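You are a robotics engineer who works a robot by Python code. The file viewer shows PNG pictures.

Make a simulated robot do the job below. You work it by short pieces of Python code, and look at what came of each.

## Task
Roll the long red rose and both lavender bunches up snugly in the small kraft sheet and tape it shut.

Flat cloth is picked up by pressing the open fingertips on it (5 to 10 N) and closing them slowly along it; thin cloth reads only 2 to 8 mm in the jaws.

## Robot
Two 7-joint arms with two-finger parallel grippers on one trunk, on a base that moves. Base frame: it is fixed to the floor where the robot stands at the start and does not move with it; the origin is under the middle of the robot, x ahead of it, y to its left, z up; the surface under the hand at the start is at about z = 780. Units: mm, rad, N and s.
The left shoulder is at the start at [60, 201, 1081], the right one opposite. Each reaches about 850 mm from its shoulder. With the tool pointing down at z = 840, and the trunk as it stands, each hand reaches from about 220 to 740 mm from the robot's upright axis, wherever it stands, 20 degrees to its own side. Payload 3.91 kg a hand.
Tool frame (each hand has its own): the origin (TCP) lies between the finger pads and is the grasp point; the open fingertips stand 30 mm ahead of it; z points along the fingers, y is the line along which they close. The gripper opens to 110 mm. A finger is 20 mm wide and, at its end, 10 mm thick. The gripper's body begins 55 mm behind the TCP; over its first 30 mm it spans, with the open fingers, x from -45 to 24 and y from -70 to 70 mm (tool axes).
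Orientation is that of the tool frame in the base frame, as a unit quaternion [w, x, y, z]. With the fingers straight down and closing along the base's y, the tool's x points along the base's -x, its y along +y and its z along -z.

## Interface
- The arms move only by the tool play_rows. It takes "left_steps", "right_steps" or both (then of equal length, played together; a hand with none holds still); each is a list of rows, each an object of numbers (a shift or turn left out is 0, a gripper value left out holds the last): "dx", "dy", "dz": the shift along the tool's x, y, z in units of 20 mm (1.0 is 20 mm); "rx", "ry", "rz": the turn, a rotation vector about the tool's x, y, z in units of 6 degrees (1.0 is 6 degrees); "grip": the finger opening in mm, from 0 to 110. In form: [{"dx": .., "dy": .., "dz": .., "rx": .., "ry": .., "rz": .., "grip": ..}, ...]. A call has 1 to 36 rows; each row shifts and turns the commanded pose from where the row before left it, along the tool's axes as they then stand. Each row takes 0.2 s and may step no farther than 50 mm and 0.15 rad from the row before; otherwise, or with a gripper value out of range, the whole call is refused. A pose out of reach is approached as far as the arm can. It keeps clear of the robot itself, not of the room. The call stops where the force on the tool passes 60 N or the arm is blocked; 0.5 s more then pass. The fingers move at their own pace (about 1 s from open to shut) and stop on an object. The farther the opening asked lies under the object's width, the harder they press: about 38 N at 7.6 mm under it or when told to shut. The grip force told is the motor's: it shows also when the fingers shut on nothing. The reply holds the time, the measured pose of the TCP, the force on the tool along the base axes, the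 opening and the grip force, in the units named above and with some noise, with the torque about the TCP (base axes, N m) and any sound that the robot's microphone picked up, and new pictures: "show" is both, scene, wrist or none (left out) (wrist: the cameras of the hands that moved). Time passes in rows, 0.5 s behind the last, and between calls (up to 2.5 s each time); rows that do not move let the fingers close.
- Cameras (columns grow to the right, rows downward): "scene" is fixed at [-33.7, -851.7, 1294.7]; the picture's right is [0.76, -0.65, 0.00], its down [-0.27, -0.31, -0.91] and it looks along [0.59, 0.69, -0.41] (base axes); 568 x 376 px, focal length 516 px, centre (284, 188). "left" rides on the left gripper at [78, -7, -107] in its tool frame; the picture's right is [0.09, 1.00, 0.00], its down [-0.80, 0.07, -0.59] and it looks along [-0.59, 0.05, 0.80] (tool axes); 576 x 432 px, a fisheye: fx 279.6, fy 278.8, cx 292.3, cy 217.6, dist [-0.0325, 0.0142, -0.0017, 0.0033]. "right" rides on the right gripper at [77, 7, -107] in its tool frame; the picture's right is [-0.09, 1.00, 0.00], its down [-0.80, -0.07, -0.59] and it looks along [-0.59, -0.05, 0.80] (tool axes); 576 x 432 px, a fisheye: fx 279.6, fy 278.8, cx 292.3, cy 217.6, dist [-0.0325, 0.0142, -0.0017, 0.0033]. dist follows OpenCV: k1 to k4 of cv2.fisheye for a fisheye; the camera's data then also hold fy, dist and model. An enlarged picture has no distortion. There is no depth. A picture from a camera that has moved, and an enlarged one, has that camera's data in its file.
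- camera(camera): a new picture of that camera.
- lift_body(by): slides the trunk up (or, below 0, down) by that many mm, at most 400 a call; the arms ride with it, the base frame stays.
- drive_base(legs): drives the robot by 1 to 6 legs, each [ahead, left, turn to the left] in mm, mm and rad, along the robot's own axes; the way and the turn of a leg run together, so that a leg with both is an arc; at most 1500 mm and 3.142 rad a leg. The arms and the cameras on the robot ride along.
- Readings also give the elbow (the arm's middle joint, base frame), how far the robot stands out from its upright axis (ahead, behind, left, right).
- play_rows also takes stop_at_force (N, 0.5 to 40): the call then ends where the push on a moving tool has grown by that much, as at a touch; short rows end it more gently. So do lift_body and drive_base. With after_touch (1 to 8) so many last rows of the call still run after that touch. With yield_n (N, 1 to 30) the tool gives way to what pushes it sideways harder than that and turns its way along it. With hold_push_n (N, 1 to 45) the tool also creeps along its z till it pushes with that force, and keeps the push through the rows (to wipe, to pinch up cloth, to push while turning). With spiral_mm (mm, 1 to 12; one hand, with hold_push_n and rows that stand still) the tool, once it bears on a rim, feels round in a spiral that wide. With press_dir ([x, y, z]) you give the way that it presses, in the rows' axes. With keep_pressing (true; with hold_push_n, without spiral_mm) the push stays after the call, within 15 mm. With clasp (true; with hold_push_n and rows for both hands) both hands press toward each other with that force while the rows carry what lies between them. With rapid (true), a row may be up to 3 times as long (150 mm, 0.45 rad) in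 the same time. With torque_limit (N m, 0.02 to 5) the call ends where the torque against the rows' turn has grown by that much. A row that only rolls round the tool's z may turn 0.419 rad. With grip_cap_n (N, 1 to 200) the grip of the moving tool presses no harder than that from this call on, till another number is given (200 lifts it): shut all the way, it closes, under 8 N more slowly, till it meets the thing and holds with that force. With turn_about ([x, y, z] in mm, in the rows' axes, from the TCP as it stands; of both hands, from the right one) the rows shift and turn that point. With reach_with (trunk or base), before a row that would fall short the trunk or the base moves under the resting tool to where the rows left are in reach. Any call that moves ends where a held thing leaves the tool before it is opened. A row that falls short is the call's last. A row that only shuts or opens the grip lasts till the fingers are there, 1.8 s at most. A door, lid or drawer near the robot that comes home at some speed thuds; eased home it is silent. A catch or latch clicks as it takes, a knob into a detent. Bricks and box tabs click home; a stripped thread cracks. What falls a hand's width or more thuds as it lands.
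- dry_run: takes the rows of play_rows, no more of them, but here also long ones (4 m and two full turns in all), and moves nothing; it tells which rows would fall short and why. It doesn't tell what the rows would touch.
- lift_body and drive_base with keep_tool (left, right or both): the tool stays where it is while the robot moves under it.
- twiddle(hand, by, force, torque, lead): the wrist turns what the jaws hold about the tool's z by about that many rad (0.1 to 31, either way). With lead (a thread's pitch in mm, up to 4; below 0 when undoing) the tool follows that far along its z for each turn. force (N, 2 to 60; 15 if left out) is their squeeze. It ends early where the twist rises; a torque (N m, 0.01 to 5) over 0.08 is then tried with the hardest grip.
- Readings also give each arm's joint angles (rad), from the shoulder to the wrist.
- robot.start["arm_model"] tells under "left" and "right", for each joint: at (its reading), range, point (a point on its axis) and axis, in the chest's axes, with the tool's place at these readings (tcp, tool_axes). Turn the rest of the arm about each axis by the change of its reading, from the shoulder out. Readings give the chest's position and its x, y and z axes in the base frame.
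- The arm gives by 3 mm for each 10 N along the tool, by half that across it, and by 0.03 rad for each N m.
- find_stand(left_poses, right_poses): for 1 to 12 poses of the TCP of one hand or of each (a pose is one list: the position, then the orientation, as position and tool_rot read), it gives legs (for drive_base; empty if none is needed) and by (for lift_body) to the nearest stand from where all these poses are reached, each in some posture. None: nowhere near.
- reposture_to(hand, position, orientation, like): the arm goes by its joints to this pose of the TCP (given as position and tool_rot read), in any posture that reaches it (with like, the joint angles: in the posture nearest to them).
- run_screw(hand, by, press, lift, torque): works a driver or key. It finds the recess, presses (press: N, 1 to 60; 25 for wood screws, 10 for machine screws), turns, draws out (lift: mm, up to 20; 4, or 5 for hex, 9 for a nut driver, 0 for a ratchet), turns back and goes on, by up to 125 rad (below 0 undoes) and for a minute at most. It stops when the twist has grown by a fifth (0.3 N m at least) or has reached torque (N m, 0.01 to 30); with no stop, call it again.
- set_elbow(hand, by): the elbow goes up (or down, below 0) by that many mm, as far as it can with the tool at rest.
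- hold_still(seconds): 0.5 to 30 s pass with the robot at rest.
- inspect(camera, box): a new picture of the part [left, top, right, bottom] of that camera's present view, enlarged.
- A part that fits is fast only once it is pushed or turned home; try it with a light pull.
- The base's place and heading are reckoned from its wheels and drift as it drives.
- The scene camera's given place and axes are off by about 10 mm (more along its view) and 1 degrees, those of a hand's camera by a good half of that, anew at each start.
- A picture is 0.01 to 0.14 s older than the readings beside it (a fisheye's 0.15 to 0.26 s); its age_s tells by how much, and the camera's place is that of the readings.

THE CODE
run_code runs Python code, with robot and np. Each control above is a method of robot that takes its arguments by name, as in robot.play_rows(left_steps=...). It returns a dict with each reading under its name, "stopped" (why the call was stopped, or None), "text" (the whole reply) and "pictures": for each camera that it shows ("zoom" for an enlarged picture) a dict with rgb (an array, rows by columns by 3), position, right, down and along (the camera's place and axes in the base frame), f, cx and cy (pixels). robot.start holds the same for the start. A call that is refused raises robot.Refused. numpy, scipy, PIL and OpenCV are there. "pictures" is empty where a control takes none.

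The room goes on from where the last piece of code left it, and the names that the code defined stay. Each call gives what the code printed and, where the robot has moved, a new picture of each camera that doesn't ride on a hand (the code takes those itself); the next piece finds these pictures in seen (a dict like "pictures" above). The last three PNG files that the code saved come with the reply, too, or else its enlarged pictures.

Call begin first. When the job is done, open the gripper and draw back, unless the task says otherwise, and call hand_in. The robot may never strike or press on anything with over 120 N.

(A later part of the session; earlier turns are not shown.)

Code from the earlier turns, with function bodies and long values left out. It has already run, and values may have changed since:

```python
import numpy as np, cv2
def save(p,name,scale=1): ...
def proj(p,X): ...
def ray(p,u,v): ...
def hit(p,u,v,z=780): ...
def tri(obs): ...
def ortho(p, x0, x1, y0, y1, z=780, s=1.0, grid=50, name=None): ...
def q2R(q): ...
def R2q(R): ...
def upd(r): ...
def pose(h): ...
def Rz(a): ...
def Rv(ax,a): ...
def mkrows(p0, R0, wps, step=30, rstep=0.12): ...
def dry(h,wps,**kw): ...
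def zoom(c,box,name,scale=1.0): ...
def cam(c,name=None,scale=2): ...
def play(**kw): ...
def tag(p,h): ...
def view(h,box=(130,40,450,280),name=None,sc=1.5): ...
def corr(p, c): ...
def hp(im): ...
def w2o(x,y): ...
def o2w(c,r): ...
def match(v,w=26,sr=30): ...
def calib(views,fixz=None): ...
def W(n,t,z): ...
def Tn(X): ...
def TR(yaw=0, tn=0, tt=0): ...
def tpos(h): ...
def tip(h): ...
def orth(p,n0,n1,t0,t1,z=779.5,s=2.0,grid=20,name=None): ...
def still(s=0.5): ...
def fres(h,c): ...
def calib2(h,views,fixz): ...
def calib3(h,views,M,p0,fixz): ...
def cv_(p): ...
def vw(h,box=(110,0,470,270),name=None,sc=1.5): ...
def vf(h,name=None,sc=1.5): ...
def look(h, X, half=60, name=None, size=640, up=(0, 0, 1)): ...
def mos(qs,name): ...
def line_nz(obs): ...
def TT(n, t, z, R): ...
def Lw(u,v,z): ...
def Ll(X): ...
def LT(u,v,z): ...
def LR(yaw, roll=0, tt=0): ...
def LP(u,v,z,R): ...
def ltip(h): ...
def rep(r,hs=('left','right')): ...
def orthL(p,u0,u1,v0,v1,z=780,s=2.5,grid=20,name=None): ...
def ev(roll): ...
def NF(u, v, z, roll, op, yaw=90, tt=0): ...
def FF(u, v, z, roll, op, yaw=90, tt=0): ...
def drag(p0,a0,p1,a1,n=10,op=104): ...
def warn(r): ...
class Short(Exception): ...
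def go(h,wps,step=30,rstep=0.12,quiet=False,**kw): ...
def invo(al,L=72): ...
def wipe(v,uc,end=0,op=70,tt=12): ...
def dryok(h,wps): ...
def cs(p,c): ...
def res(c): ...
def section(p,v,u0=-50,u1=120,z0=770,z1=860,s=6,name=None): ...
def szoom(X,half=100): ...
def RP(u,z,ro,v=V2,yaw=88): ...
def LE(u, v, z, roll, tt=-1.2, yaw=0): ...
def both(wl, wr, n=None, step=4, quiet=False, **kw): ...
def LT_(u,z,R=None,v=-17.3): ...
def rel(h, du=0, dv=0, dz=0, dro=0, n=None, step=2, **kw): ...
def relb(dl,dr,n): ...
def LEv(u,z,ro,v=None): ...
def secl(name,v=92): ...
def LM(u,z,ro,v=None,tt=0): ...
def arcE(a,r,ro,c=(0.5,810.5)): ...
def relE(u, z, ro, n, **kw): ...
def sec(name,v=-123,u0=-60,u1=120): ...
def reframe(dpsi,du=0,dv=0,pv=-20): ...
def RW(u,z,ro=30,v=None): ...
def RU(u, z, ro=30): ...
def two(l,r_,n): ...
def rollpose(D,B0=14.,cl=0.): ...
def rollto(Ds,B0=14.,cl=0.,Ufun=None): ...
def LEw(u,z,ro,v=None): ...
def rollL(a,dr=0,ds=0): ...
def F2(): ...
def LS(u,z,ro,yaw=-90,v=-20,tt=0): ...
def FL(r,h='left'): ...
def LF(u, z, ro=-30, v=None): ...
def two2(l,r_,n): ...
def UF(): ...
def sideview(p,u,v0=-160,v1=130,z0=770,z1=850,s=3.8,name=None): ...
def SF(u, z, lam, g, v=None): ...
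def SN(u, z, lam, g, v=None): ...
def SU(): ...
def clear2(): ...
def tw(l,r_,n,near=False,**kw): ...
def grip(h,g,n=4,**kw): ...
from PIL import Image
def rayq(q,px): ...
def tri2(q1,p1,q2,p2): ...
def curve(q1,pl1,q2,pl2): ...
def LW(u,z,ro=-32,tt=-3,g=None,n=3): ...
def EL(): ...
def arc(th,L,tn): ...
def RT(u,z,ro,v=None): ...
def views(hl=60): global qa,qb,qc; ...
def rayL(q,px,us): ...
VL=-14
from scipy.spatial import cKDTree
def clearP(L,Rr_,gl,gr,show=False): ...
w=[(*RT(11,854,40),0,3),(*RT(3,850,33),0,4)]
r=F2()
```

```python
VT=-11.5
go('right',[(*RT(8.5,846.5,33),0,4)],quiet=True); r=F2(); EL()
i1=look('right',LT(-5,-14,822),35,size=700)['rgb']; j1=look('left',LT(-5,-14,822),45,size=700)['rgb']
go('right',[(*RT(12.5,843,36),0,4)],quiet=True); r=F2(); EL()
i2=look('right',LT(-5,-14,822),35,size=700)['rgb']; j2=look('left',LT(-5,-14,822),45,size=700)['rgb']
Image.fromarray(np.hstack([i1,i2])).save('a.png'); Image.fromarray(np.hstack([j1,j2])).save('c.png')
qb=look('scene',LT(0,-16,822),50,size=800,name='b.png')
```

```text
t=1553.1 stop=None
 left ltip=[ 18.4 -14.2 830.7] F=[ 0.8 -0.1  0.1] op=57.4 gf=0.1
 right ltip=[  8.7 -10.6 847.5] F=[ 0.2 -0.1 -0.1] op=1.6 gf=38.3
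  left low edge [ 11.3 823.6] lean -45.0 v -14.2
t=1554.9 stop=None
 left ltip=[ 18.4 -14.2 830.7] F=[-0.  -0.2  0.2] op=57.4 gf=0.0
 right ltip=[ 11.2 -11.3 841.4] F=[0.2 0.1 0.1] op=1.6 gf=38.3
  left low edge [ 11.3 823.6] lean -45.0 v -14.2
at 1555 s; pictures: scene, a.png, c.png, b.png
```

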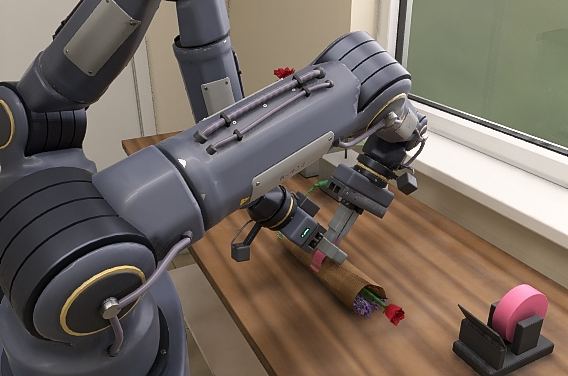

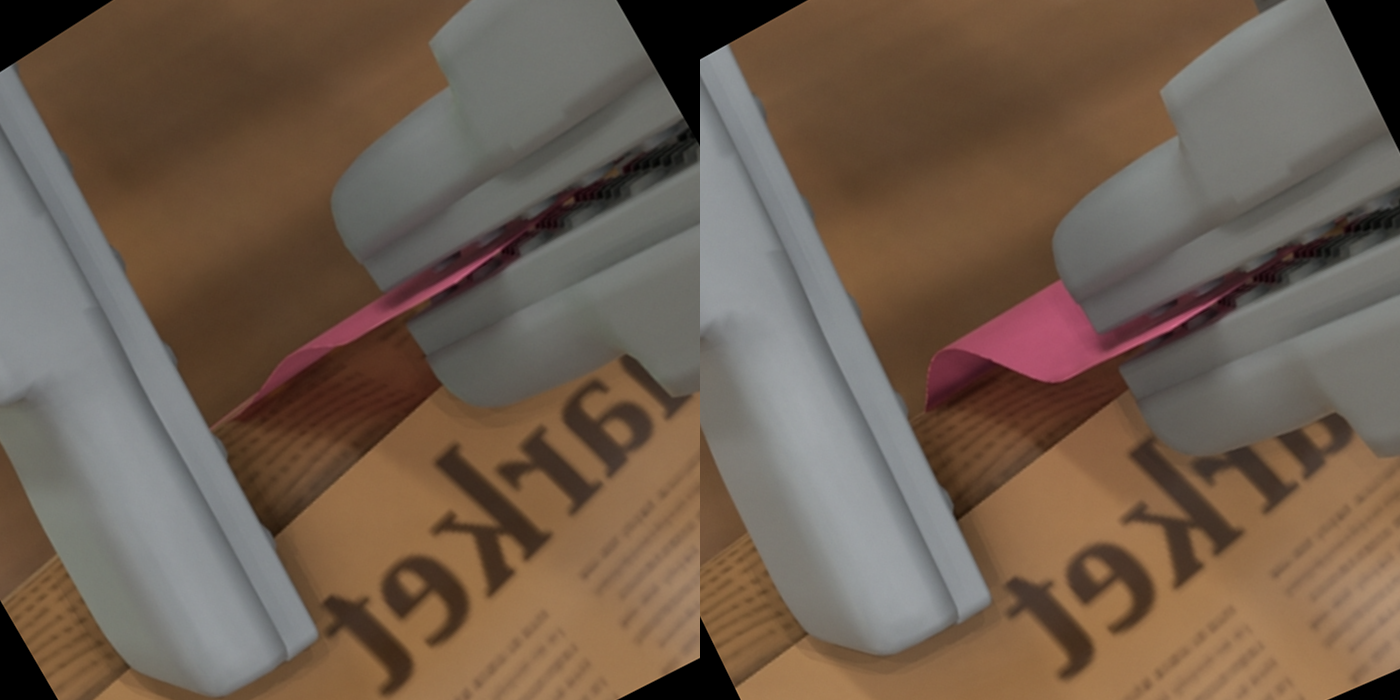

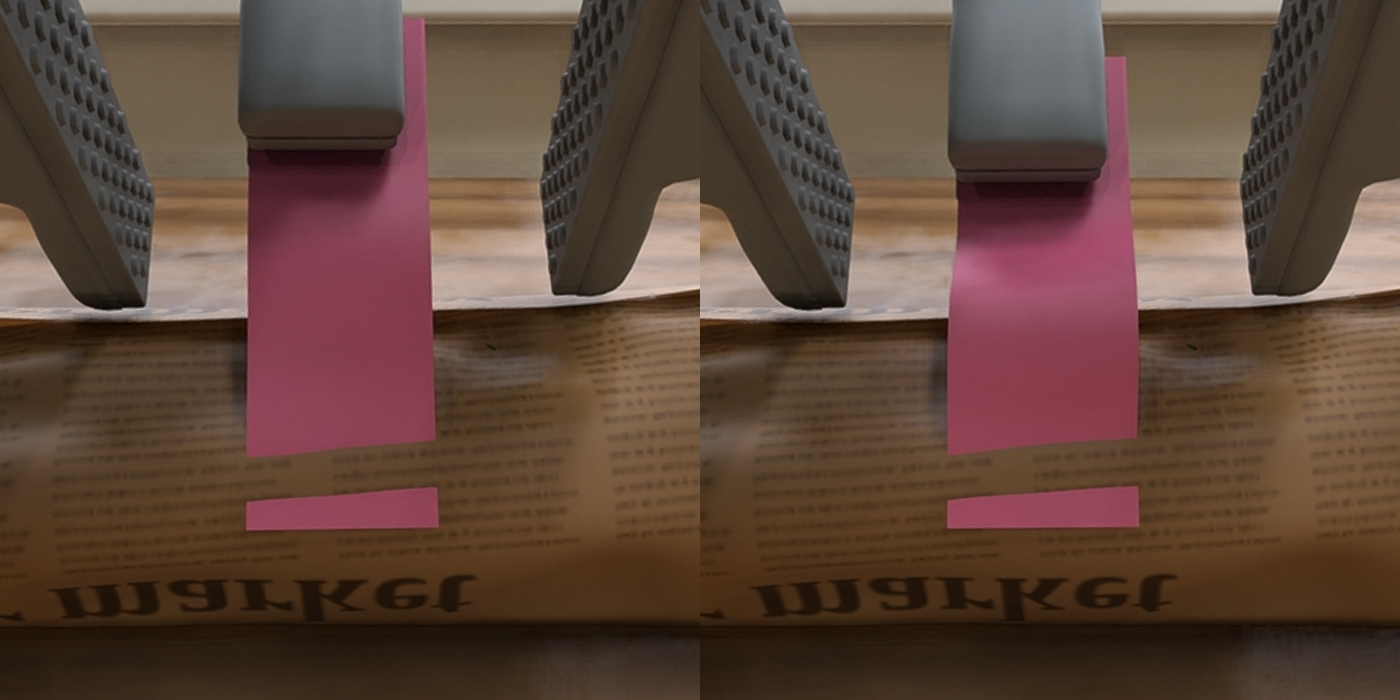

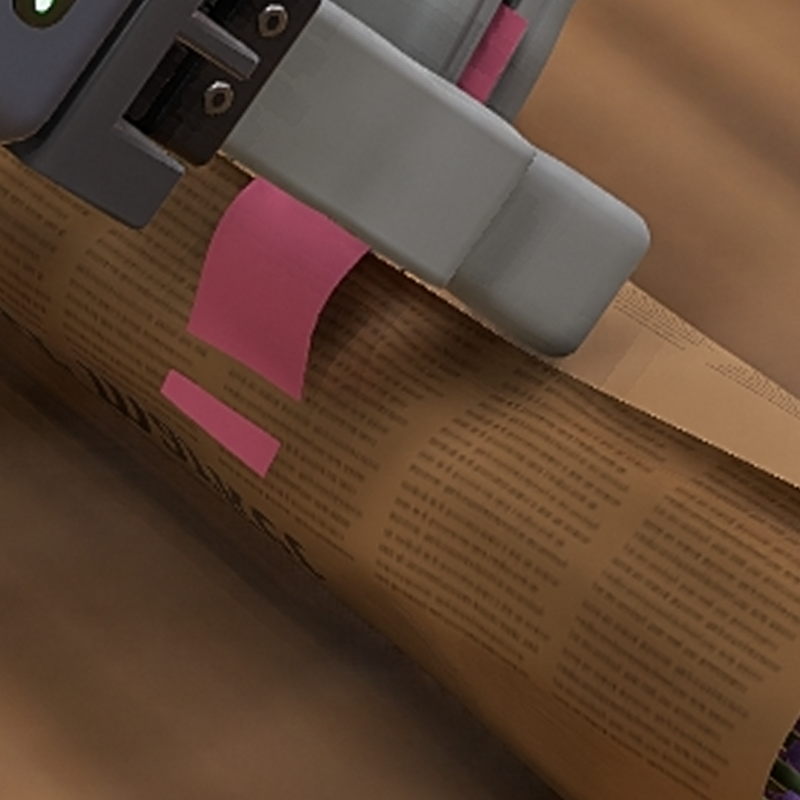

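```python
go('right',[(*RT(15.5,841.5,42),0,3)],quiet=True); r=F2(); EL()
i1=look('right',LT(0,-14,822),40,size=700)['rgb']; j1=look('left',LT(-5,-14,822),45,size=700)['rgb']
go('right',[(*RT(18.5,841,44),0,3)],quiet=True); r=F2(); EL()
i2=look('right',LT(0,-14,822),40,size=700)['rgb']; j2=look('left',LT(-5,-14,822),45,size=700)['rgb']
Image.fromarray(np.hstack([i1,i2])).save('a.png'); Image.fromarray(np.hstack([j1,j2])).save('c.png')
qb=look('scene',LT(0,-16,822),50,size=800,name='b.png')
```

```text
t=1556.4 stop=None
 left ltip=[ 18.4 -14.2 830.7] F=[ 0.  -0.1  0.3] op=57.4 gf=0.0
 right ltip=[ 16.1 -10.8 840.9] F=[0.1 0.3 0.2] op=1.6 gf=38.3
  left low edge [ 11.3 823.6] lean -45.0 v -14.2
t=1557.7 stop=None
 left ltip=[ 18.5 -14.1 830.7] F=[ 0.5 -0.3  0. ] op=57.4 gf=0.1
 right ltip=[ 18.3 -12.1 841.3] F=[-0.1  0.4  0.2] op=1.6 gf=38.3
  left low edge [ 11.4 823.6] lean -45.0 v -14.1
at 1558 s; pictures: scene, a.png, c.png, b.png
```

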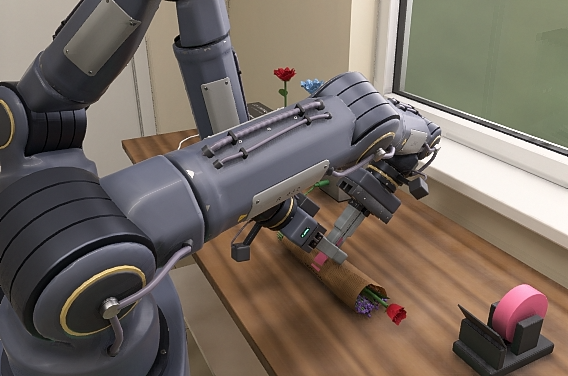

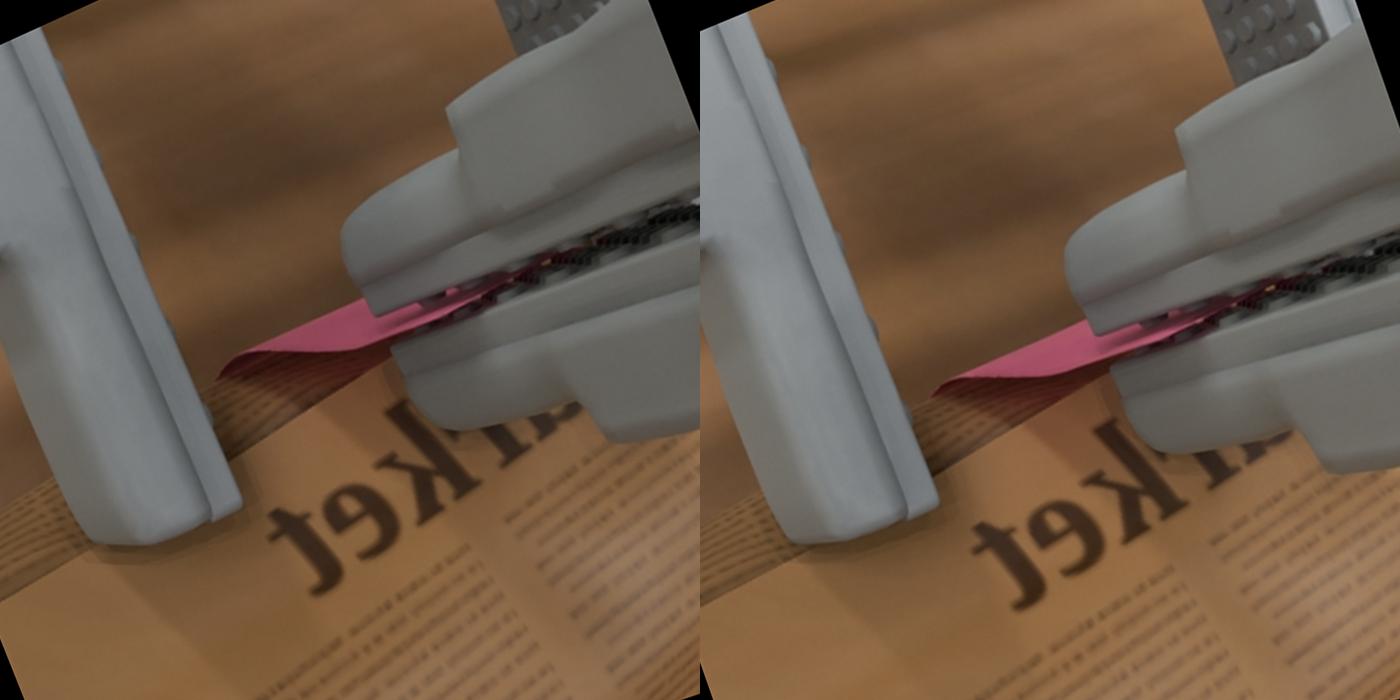

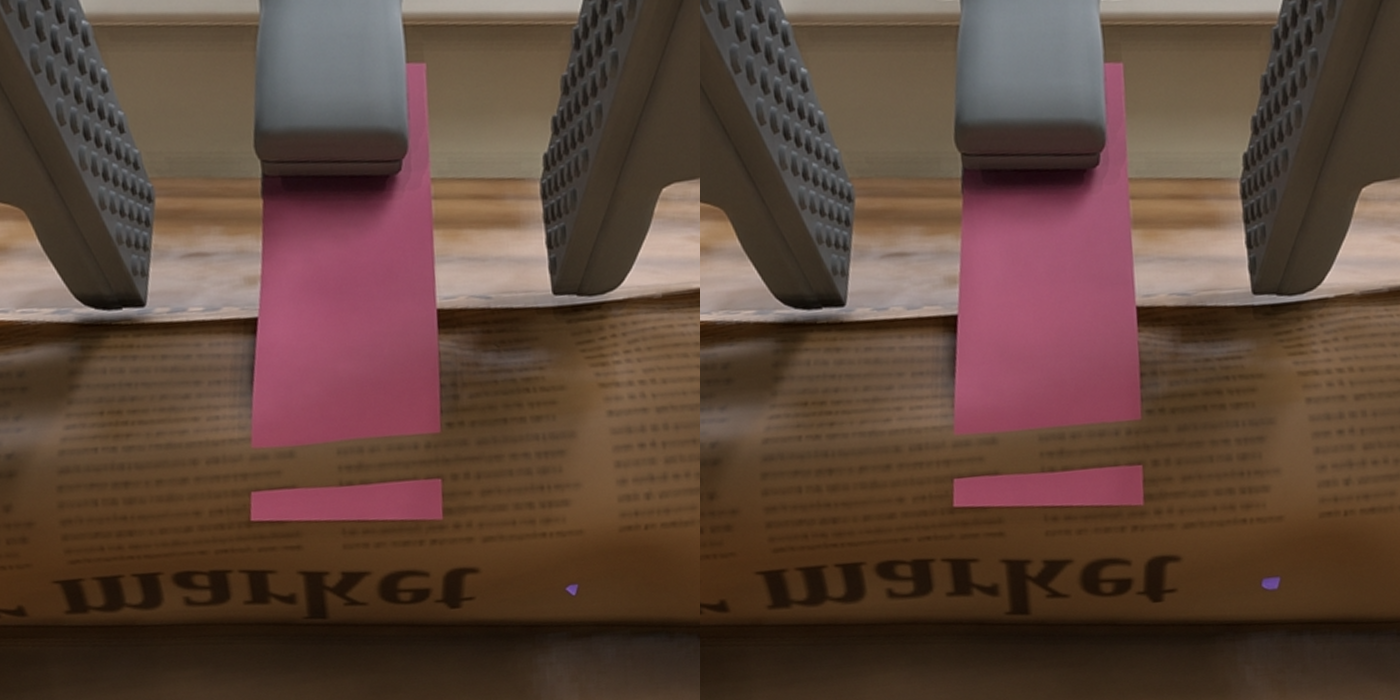

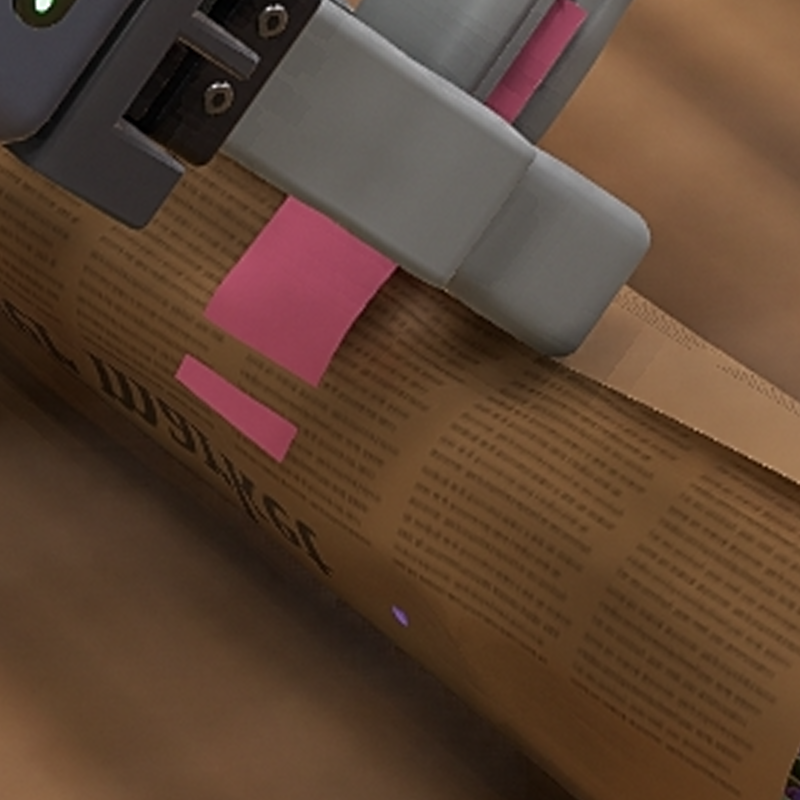

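```python
qa=look('right',LT(8,-25,824),50,size=1000,name='a.png')
qc=look('left',LT(8,-25,824),50,size=1000,name='c.png')
qb=look('scene',LT(10,-48,826),30,size=800,name='b.png')
```

```text
at 1558 s; pictures: a.png, c.png, b.png
```

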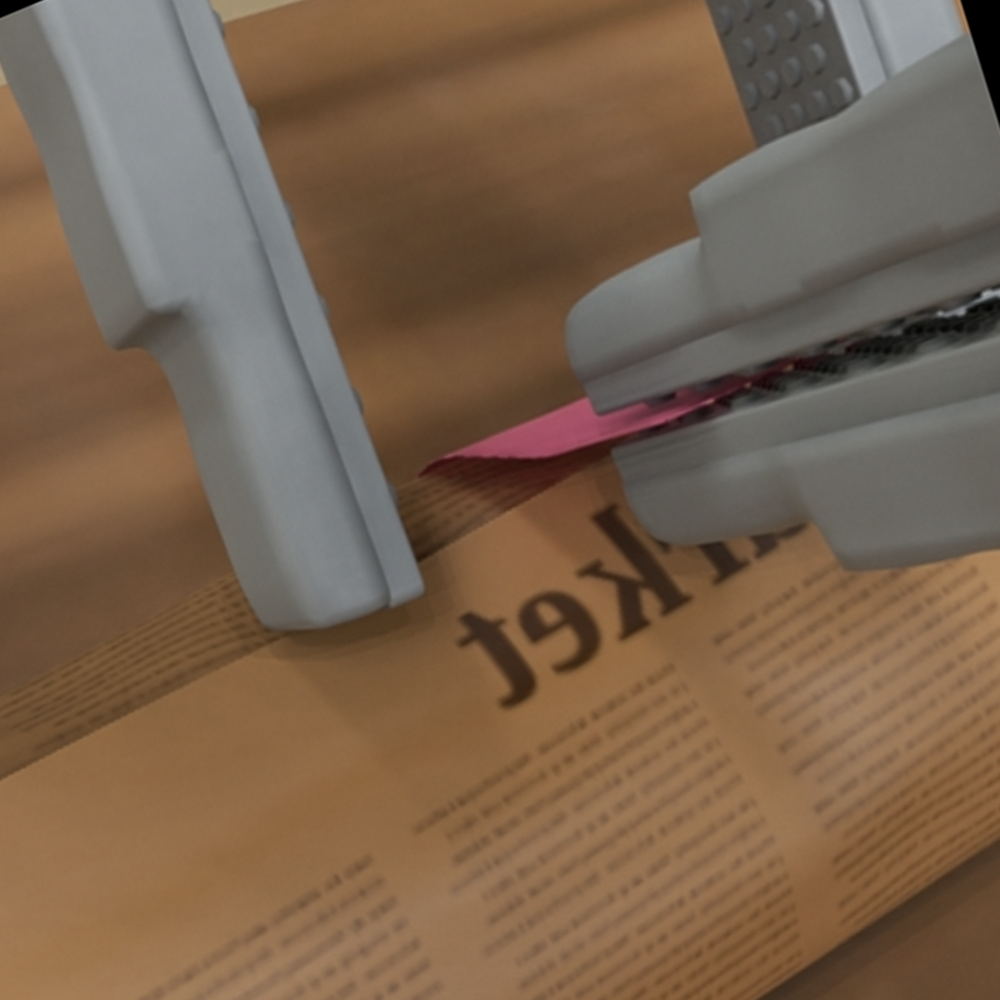

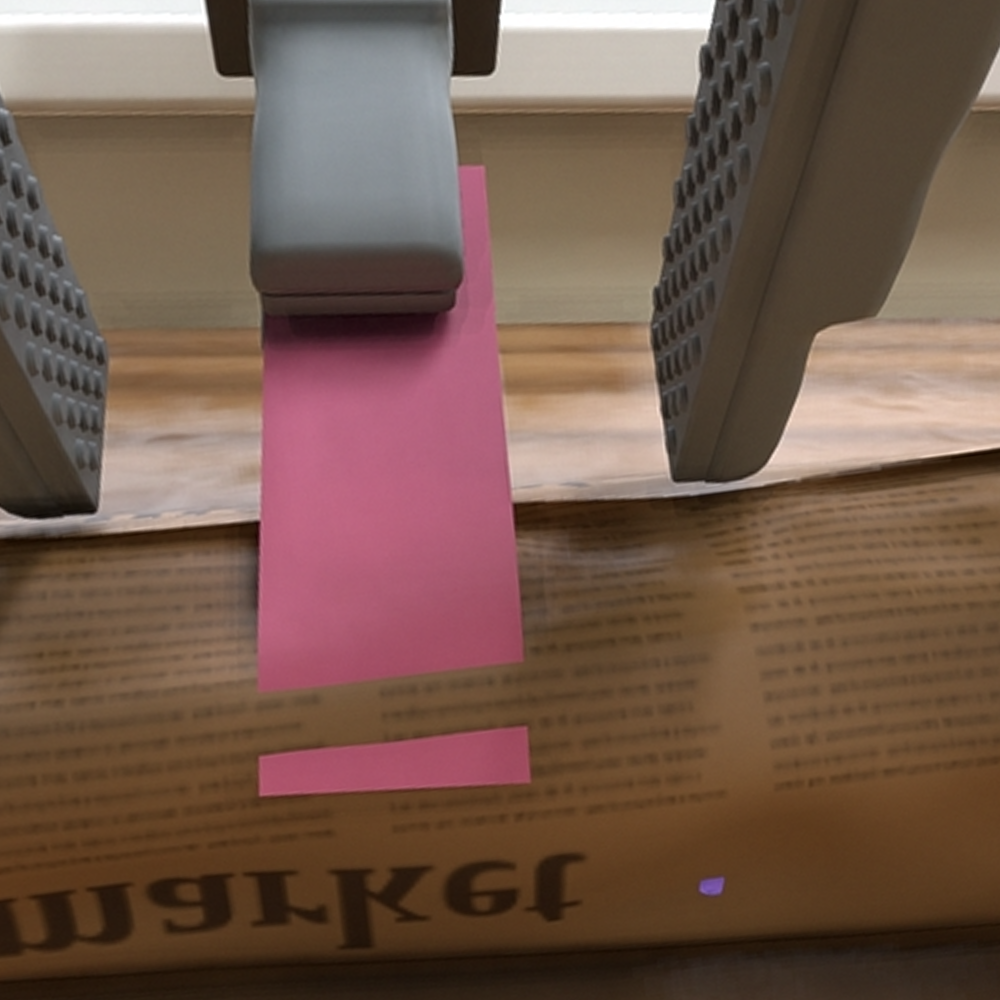

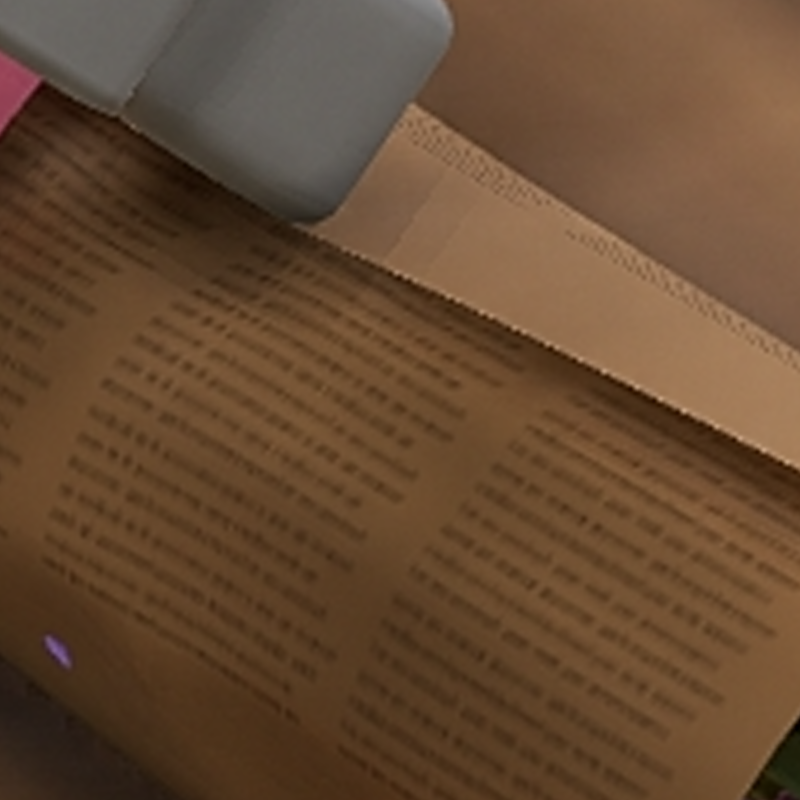

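```python
curve(qa,[(0,778),(130,713),(260,647),(425,558),(500,516),(570,478)],qc,[(0,539),(260,520),(513,503),(650,496),(760,485),(880,467),(999,450)])
sec('a.png')
```

```text
(0, 778) [ 15.1 -79.7 825.8] 0.0
(130, 713) [ 13.7 -67.4 824.8] 0.1
(260, 647) [ 12.1 -53.9 823.6] 0.1
(425, 558) [ 10.2 -35.  823.1] 0.1
(500, 516) [  9.3 -25.7 823.1] 0.0
(570, 478) [  8.5 -16.8 823.1] 0.1
at 1558 s; pictures: a.png
```

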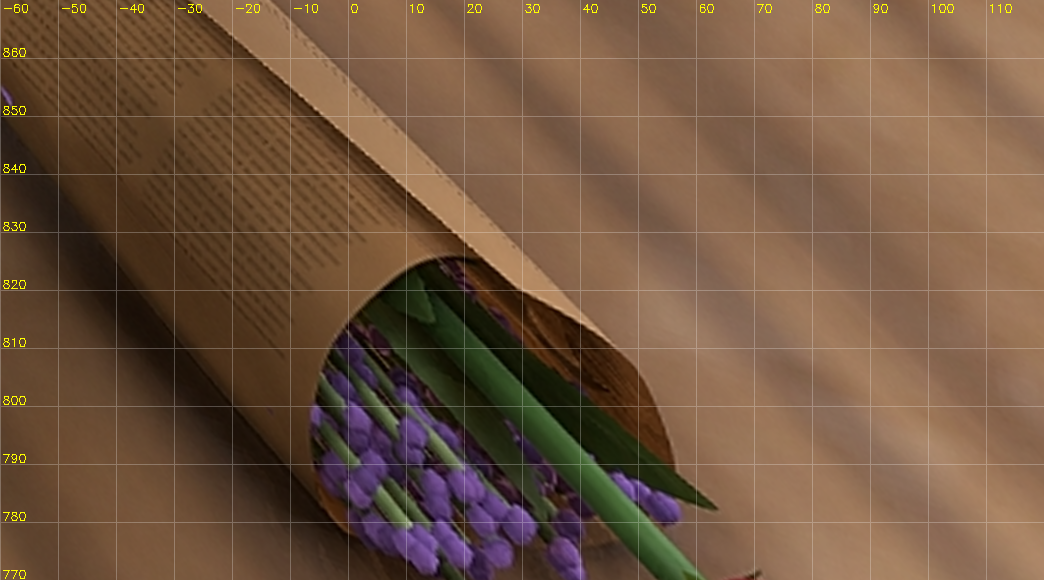

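```python
go('right',[(*RT(21.5,836.5,45),0,3)],quiet=True); r=F2(); EL()
i0=look('right',LT(8,-14,822),40,size=600)['rgb']; j0=look('left',LT(0,-14,822),45,size=600)['rgb']
go('right',[(*RT(24.5,830,45),0,3)],quiet=True); r=F2(); EL()
i1=look('right',LT(8,-14,822),40,size=600)['rgb']; j1=look('left',LT(0,-14,822),45,size=600)['rgb']
Image.fromarray(np.hstack([i0,i1])).save('a.png'); Image.fromarray(np.hstack([j0,j1])).save('c.png')
qb=look('scene',LT(5,-16,822),50,size=800,name='b.png')
```

```text
t=1559.1 stop=None
 left ltip=[ 18.4 -14.1 830.7] F=[-0.2  0.3 -0. ] op=57.4 gf=0.0
 right ltip=[ 23.  -11.9 836.4] F=[-0.5  0.2 -0.4] op=1.6 gf=38.1
  left low edge [ 11.3 823.6] lean -45.0 v -14.1
t=1560.7 stop=None
 left ltip=[ 18.5 -14.1 830.7] F=[-0.1  0.1  0. ] op=57.4 gf=0.1
 right ltip=[ 23.2 -10.5 830.3] F=[-0.5  0.1 -0. ] op=1.6 gf=38.5
  left low edge [ 11.4 823.6] lean -45.0 v -14.1
at 1561 s; pictures: scene, a.png, c.png, b.png
```

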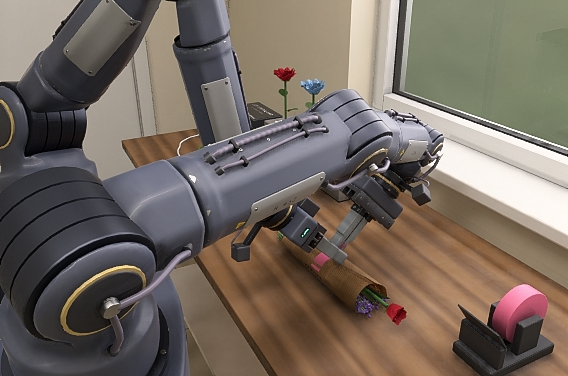

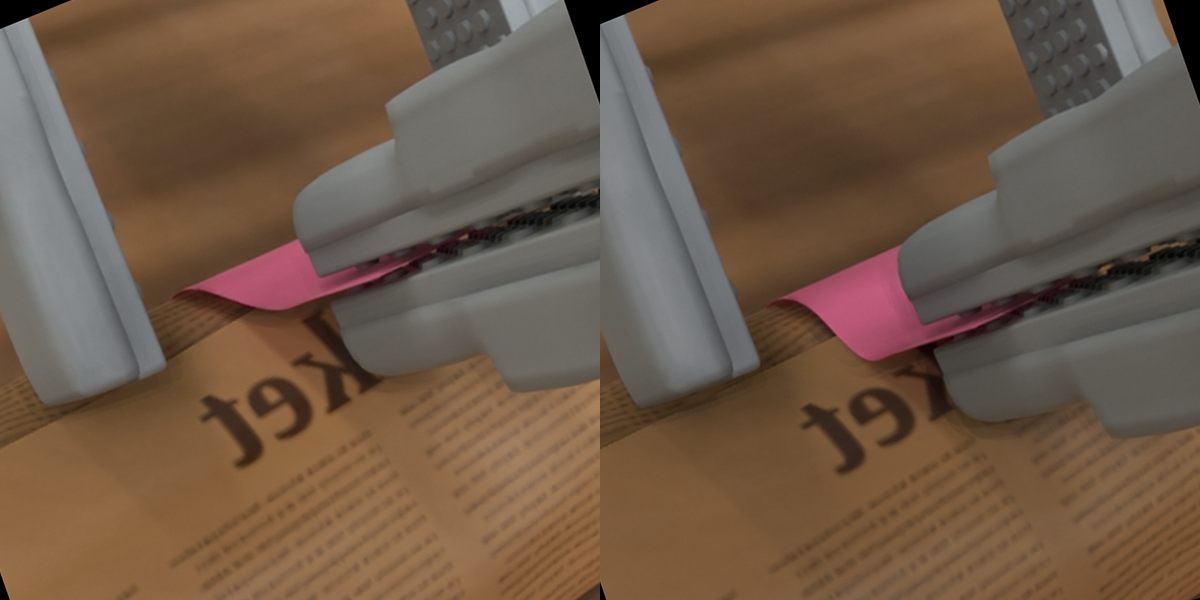

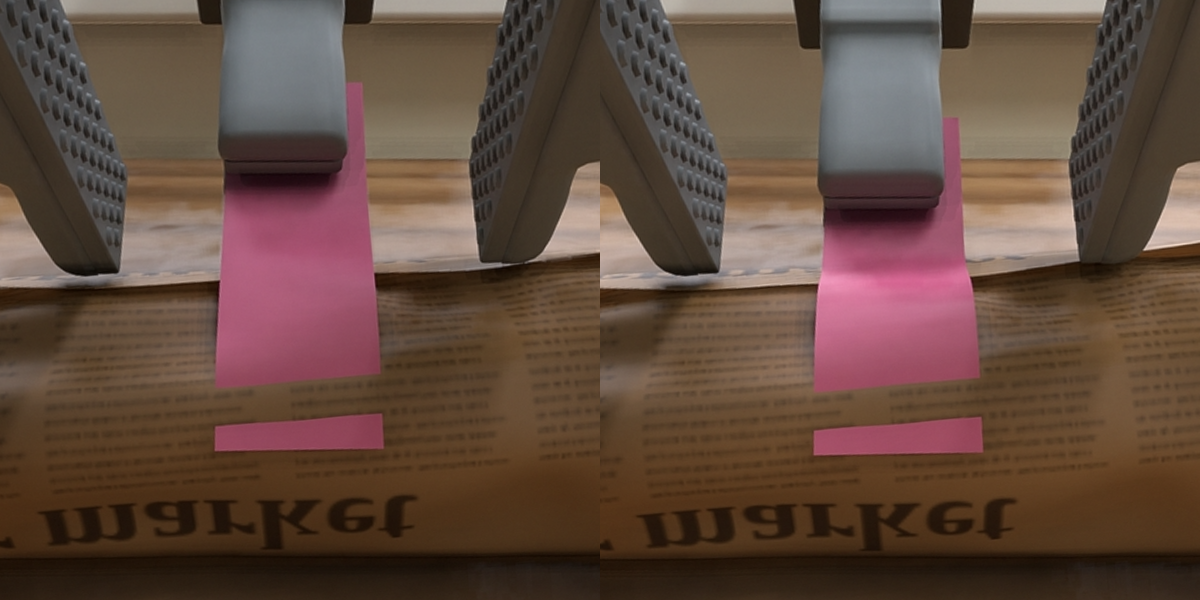

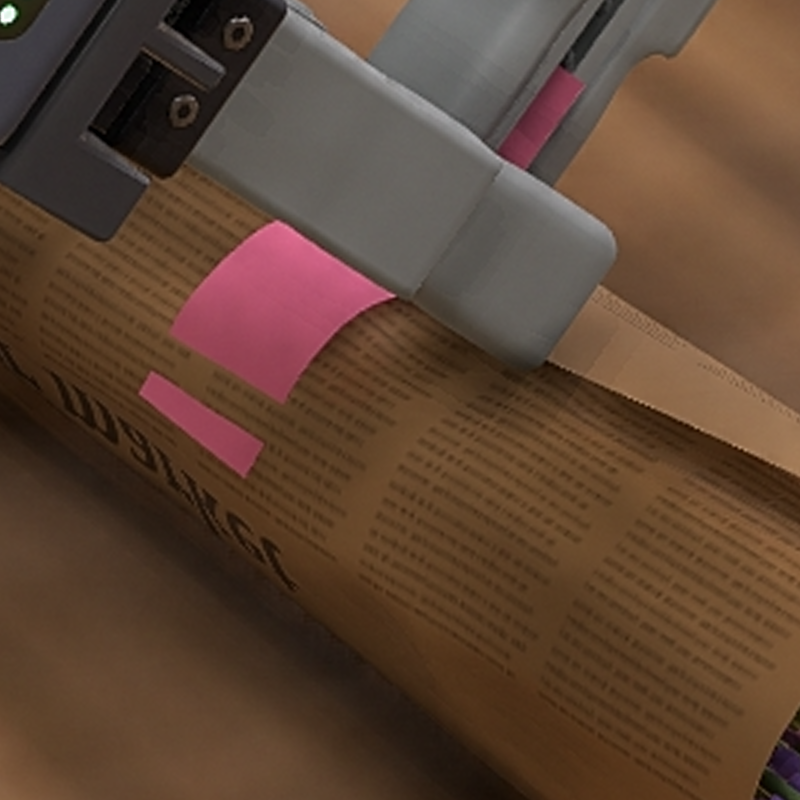

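```python
go('right',[(*RT(25.5,825,45),0,3)],quiet=True); r=F2(); EL()
i0=look('right',LT(12,-14,822),40,size=600)['rgb']; j0=look('left',LT(0,-14,822),45,size=600)['rgb']
go('right',[(*RT(25,821,44),0,3)],quiet=True); r=F2(); EL()
i1=look('right',LT(12,-14,822),40,size=600)['rgb']; j1=look('left',LT(0,-14,822),45,size=600)['rgb']
Image.fromarray(np.hstack([i0,i1])).save('a.png'); Image.fromarray(np.hstack([j0,j1])).save('c.png')
qb=look('scene',LT(5,-16,822),50,size=800,name='b.png')
```

```text
t=1562.0 stop=None
 left ltip=[ 18.4 -14.1 830.6] F=[-0.4  0.1  0.5] op=57.4 gf=0.0
 right ltip=[ 25.8 -12.2 825. ] F=[-0.1  0.2 -0.1] op=1.6 gf=38.1
  left low edge [ 11.3 823.5] lean -45.0 v -14.1
t=1563.3 stop=None
 left ltip=[ 18.4 -14.1 830.6] F=[ 0.1  0.1 -0.1] op=57.4 gf=0.1
 right ltip=[ 23.5 -11.7 821.2] F=[-0.2 -0.   0.2] op=1.6 gf=37.6
  left low edge [ 11.3 823.5] lean -45.0 v -14.1
at 1563 s; pictures: scene, a.png, c.png, b.png
```

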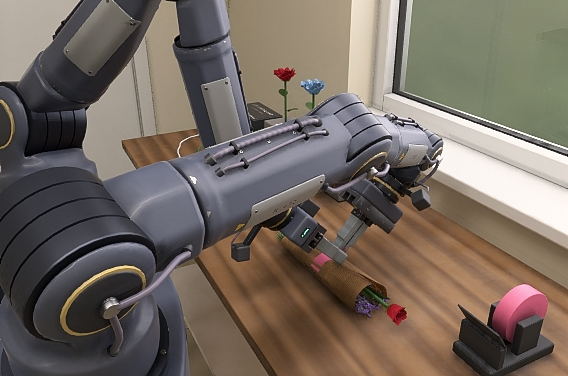

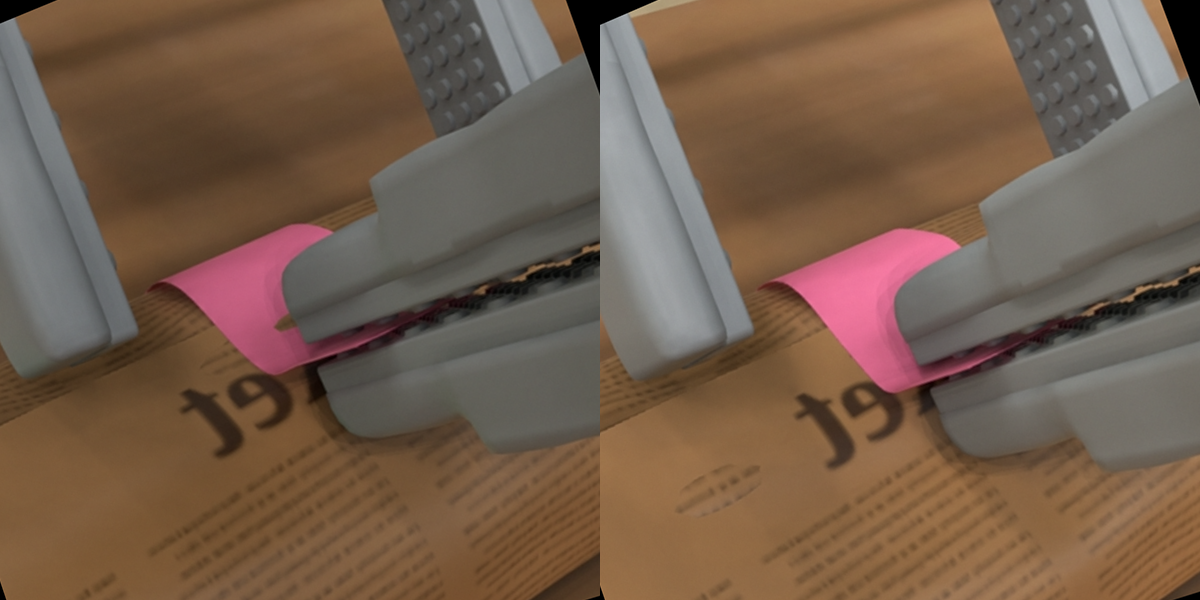

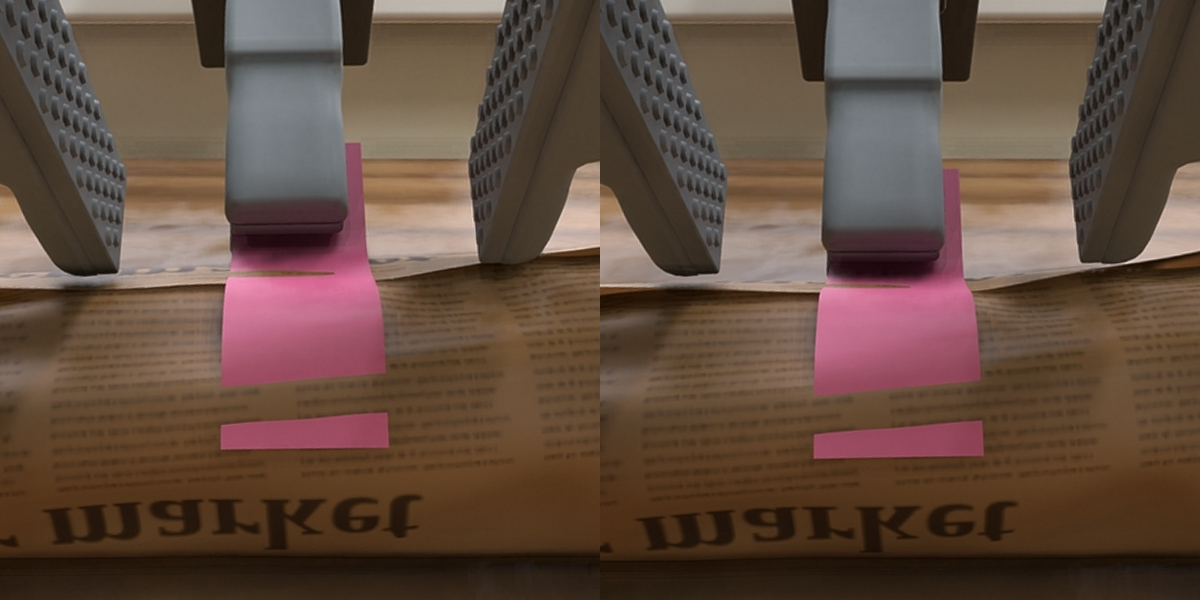

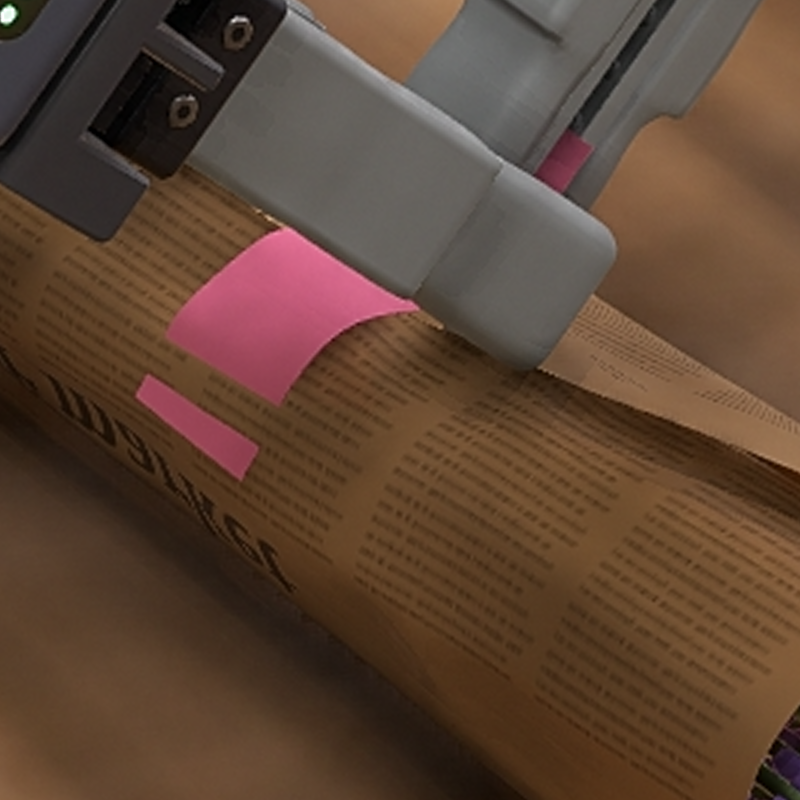

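```python
p,R=pose('left')
go('left',[(p-R[:,2]*6+np.array([0,0,3.]),R,None,3),(p-R[:,2]*32+np.array([0,0,3.]),R,None,4)],quiet=True,grip_cap_n=200); r=F2()
def LPr(u,z,lam,back=0,v=-15,g=None,n=3):
    a=np.radians(lam); return (*LM(u-back*np.sin(a),z+back*np.cos(a),-lam,v=v),g,n)
w=[LPr(-11,816,54,back=18,g=0,n=8)]
print(dryok('left',w)); go('left',w,quiet=True); r=F2()
qa=look('right',LT(5,-14,820),50,size=800,name='a.png')
qb=look('scene',LT(5,-16,822),70,size=800,name='b.png')
sec('c.png')
```

```text
t=1565.5 stop=None
 left ltip=[ -3.6 -12.  855.6] F=[ 0.  -0.1  0.2] op=57.4 gf=0.1
 right ltip=[ 23.4 -11.7 821.2] F=[ 0.1 -0.3  0.3] op=1.6 gf=37.7
True
t=1568.2 stop=None
 left ltip=[-25.  -15.1 827. ] F=[-0.1  0.1 -0.1] op=0.2 gf=29.9
 right ltip=[ 23.4 -11.8 821.2] F=[ 0.  -0.2  0.4] op=1.6 gf=38.1
at 1568 s; pictures: scene, a.png, b.png, c.png
```

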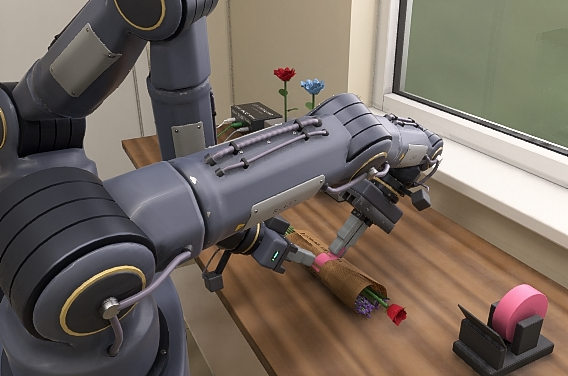

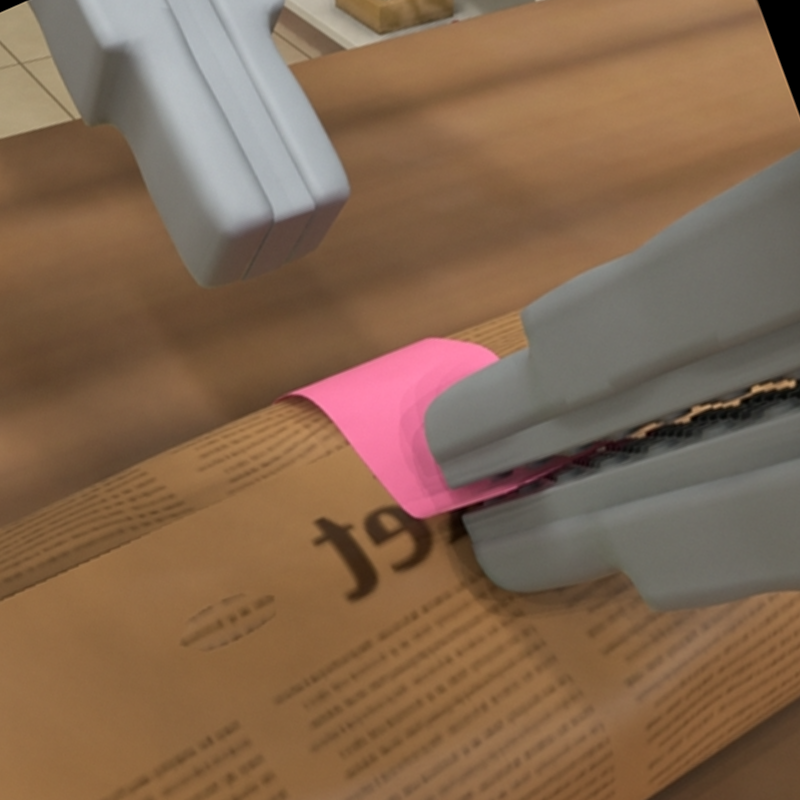

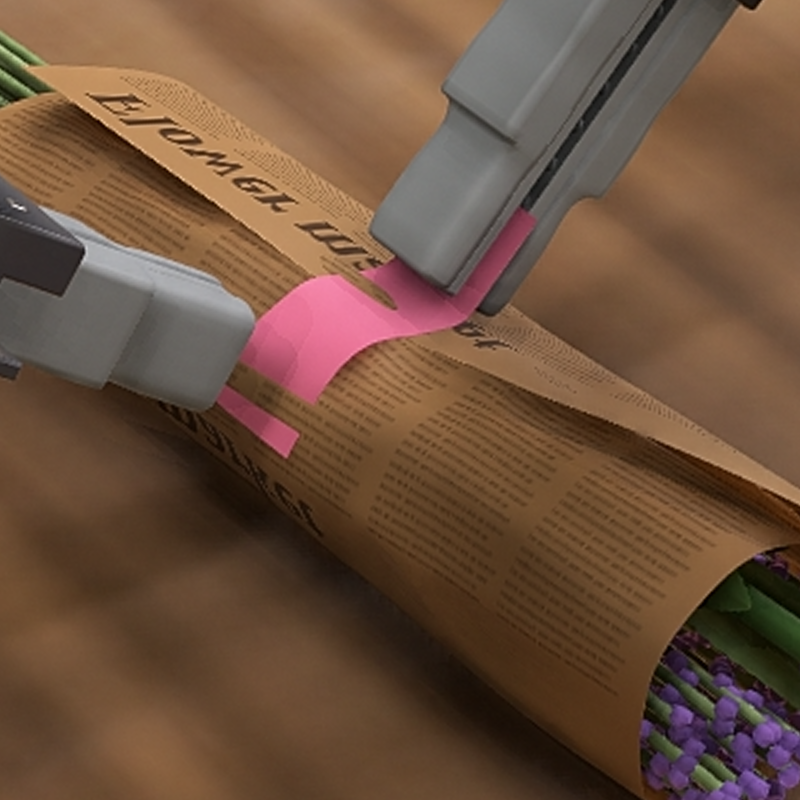

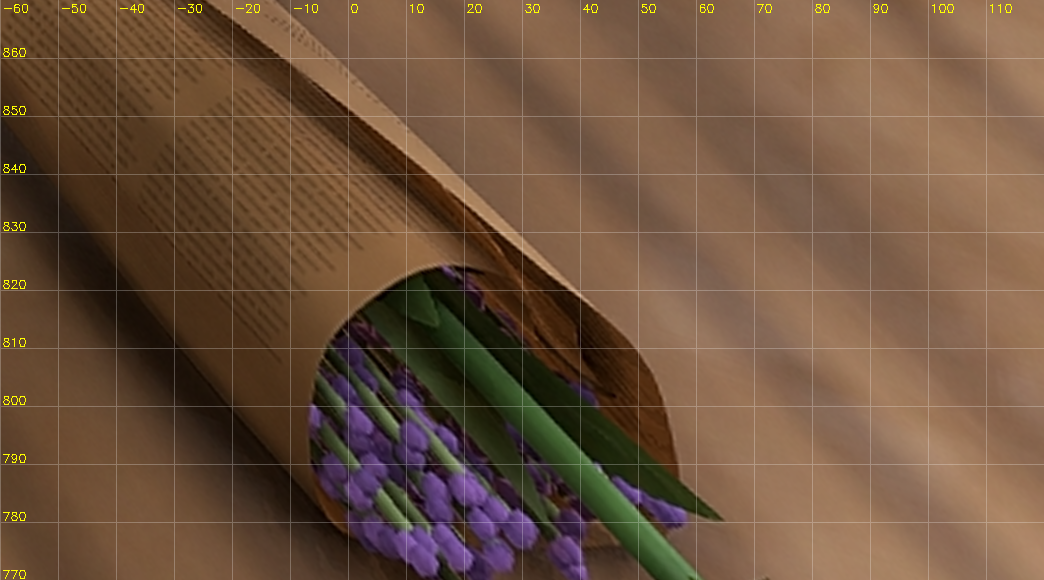

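```python
for back in (6,2,-1,-3.5):
    go('left',[LPr(-11,816,54,back=back,n=3)],quiet=True); r=still(0.6); print(back,ltip('left').round(1),FL(r).round(1),ltip('right').round(1),FL(r,'right').round(1))
    if np.linalg.norm(FL(r))>2.5: break
qa=look('right',LT(5,-14,820),50,size=800,name='a.png')
qb=look('scene',LT(5,-16,822),70,size=800,name='b.png')
sec('c.png')
```

```text
6 [-14.1 -15.3 819.5] [ 0.  -0.2  0.4] [ 23.4 -11.8 821.2] [ 0.1 -0.1  0.6]
2 [-14.9 -15.1 817.1] [ 0.1 -0.2  0.1] [ 23.4 -11.8 821.2] [-0.1 -0.1  0.2]
-1 [ -9.9 -13.5 816.1] [-0.3  0.1 -0.2] [ 23.4 -11.8 821.2] [0.1 0.2 0.6]
-3.5 [ -8.9 -17.  813.8] [-0.4  0.   0. ] [ 23.5 -11.9 821.2] [ 0.6 -0.   0. ]
at 1574 s; pictures: scene, a.png, b.png, c.png
```

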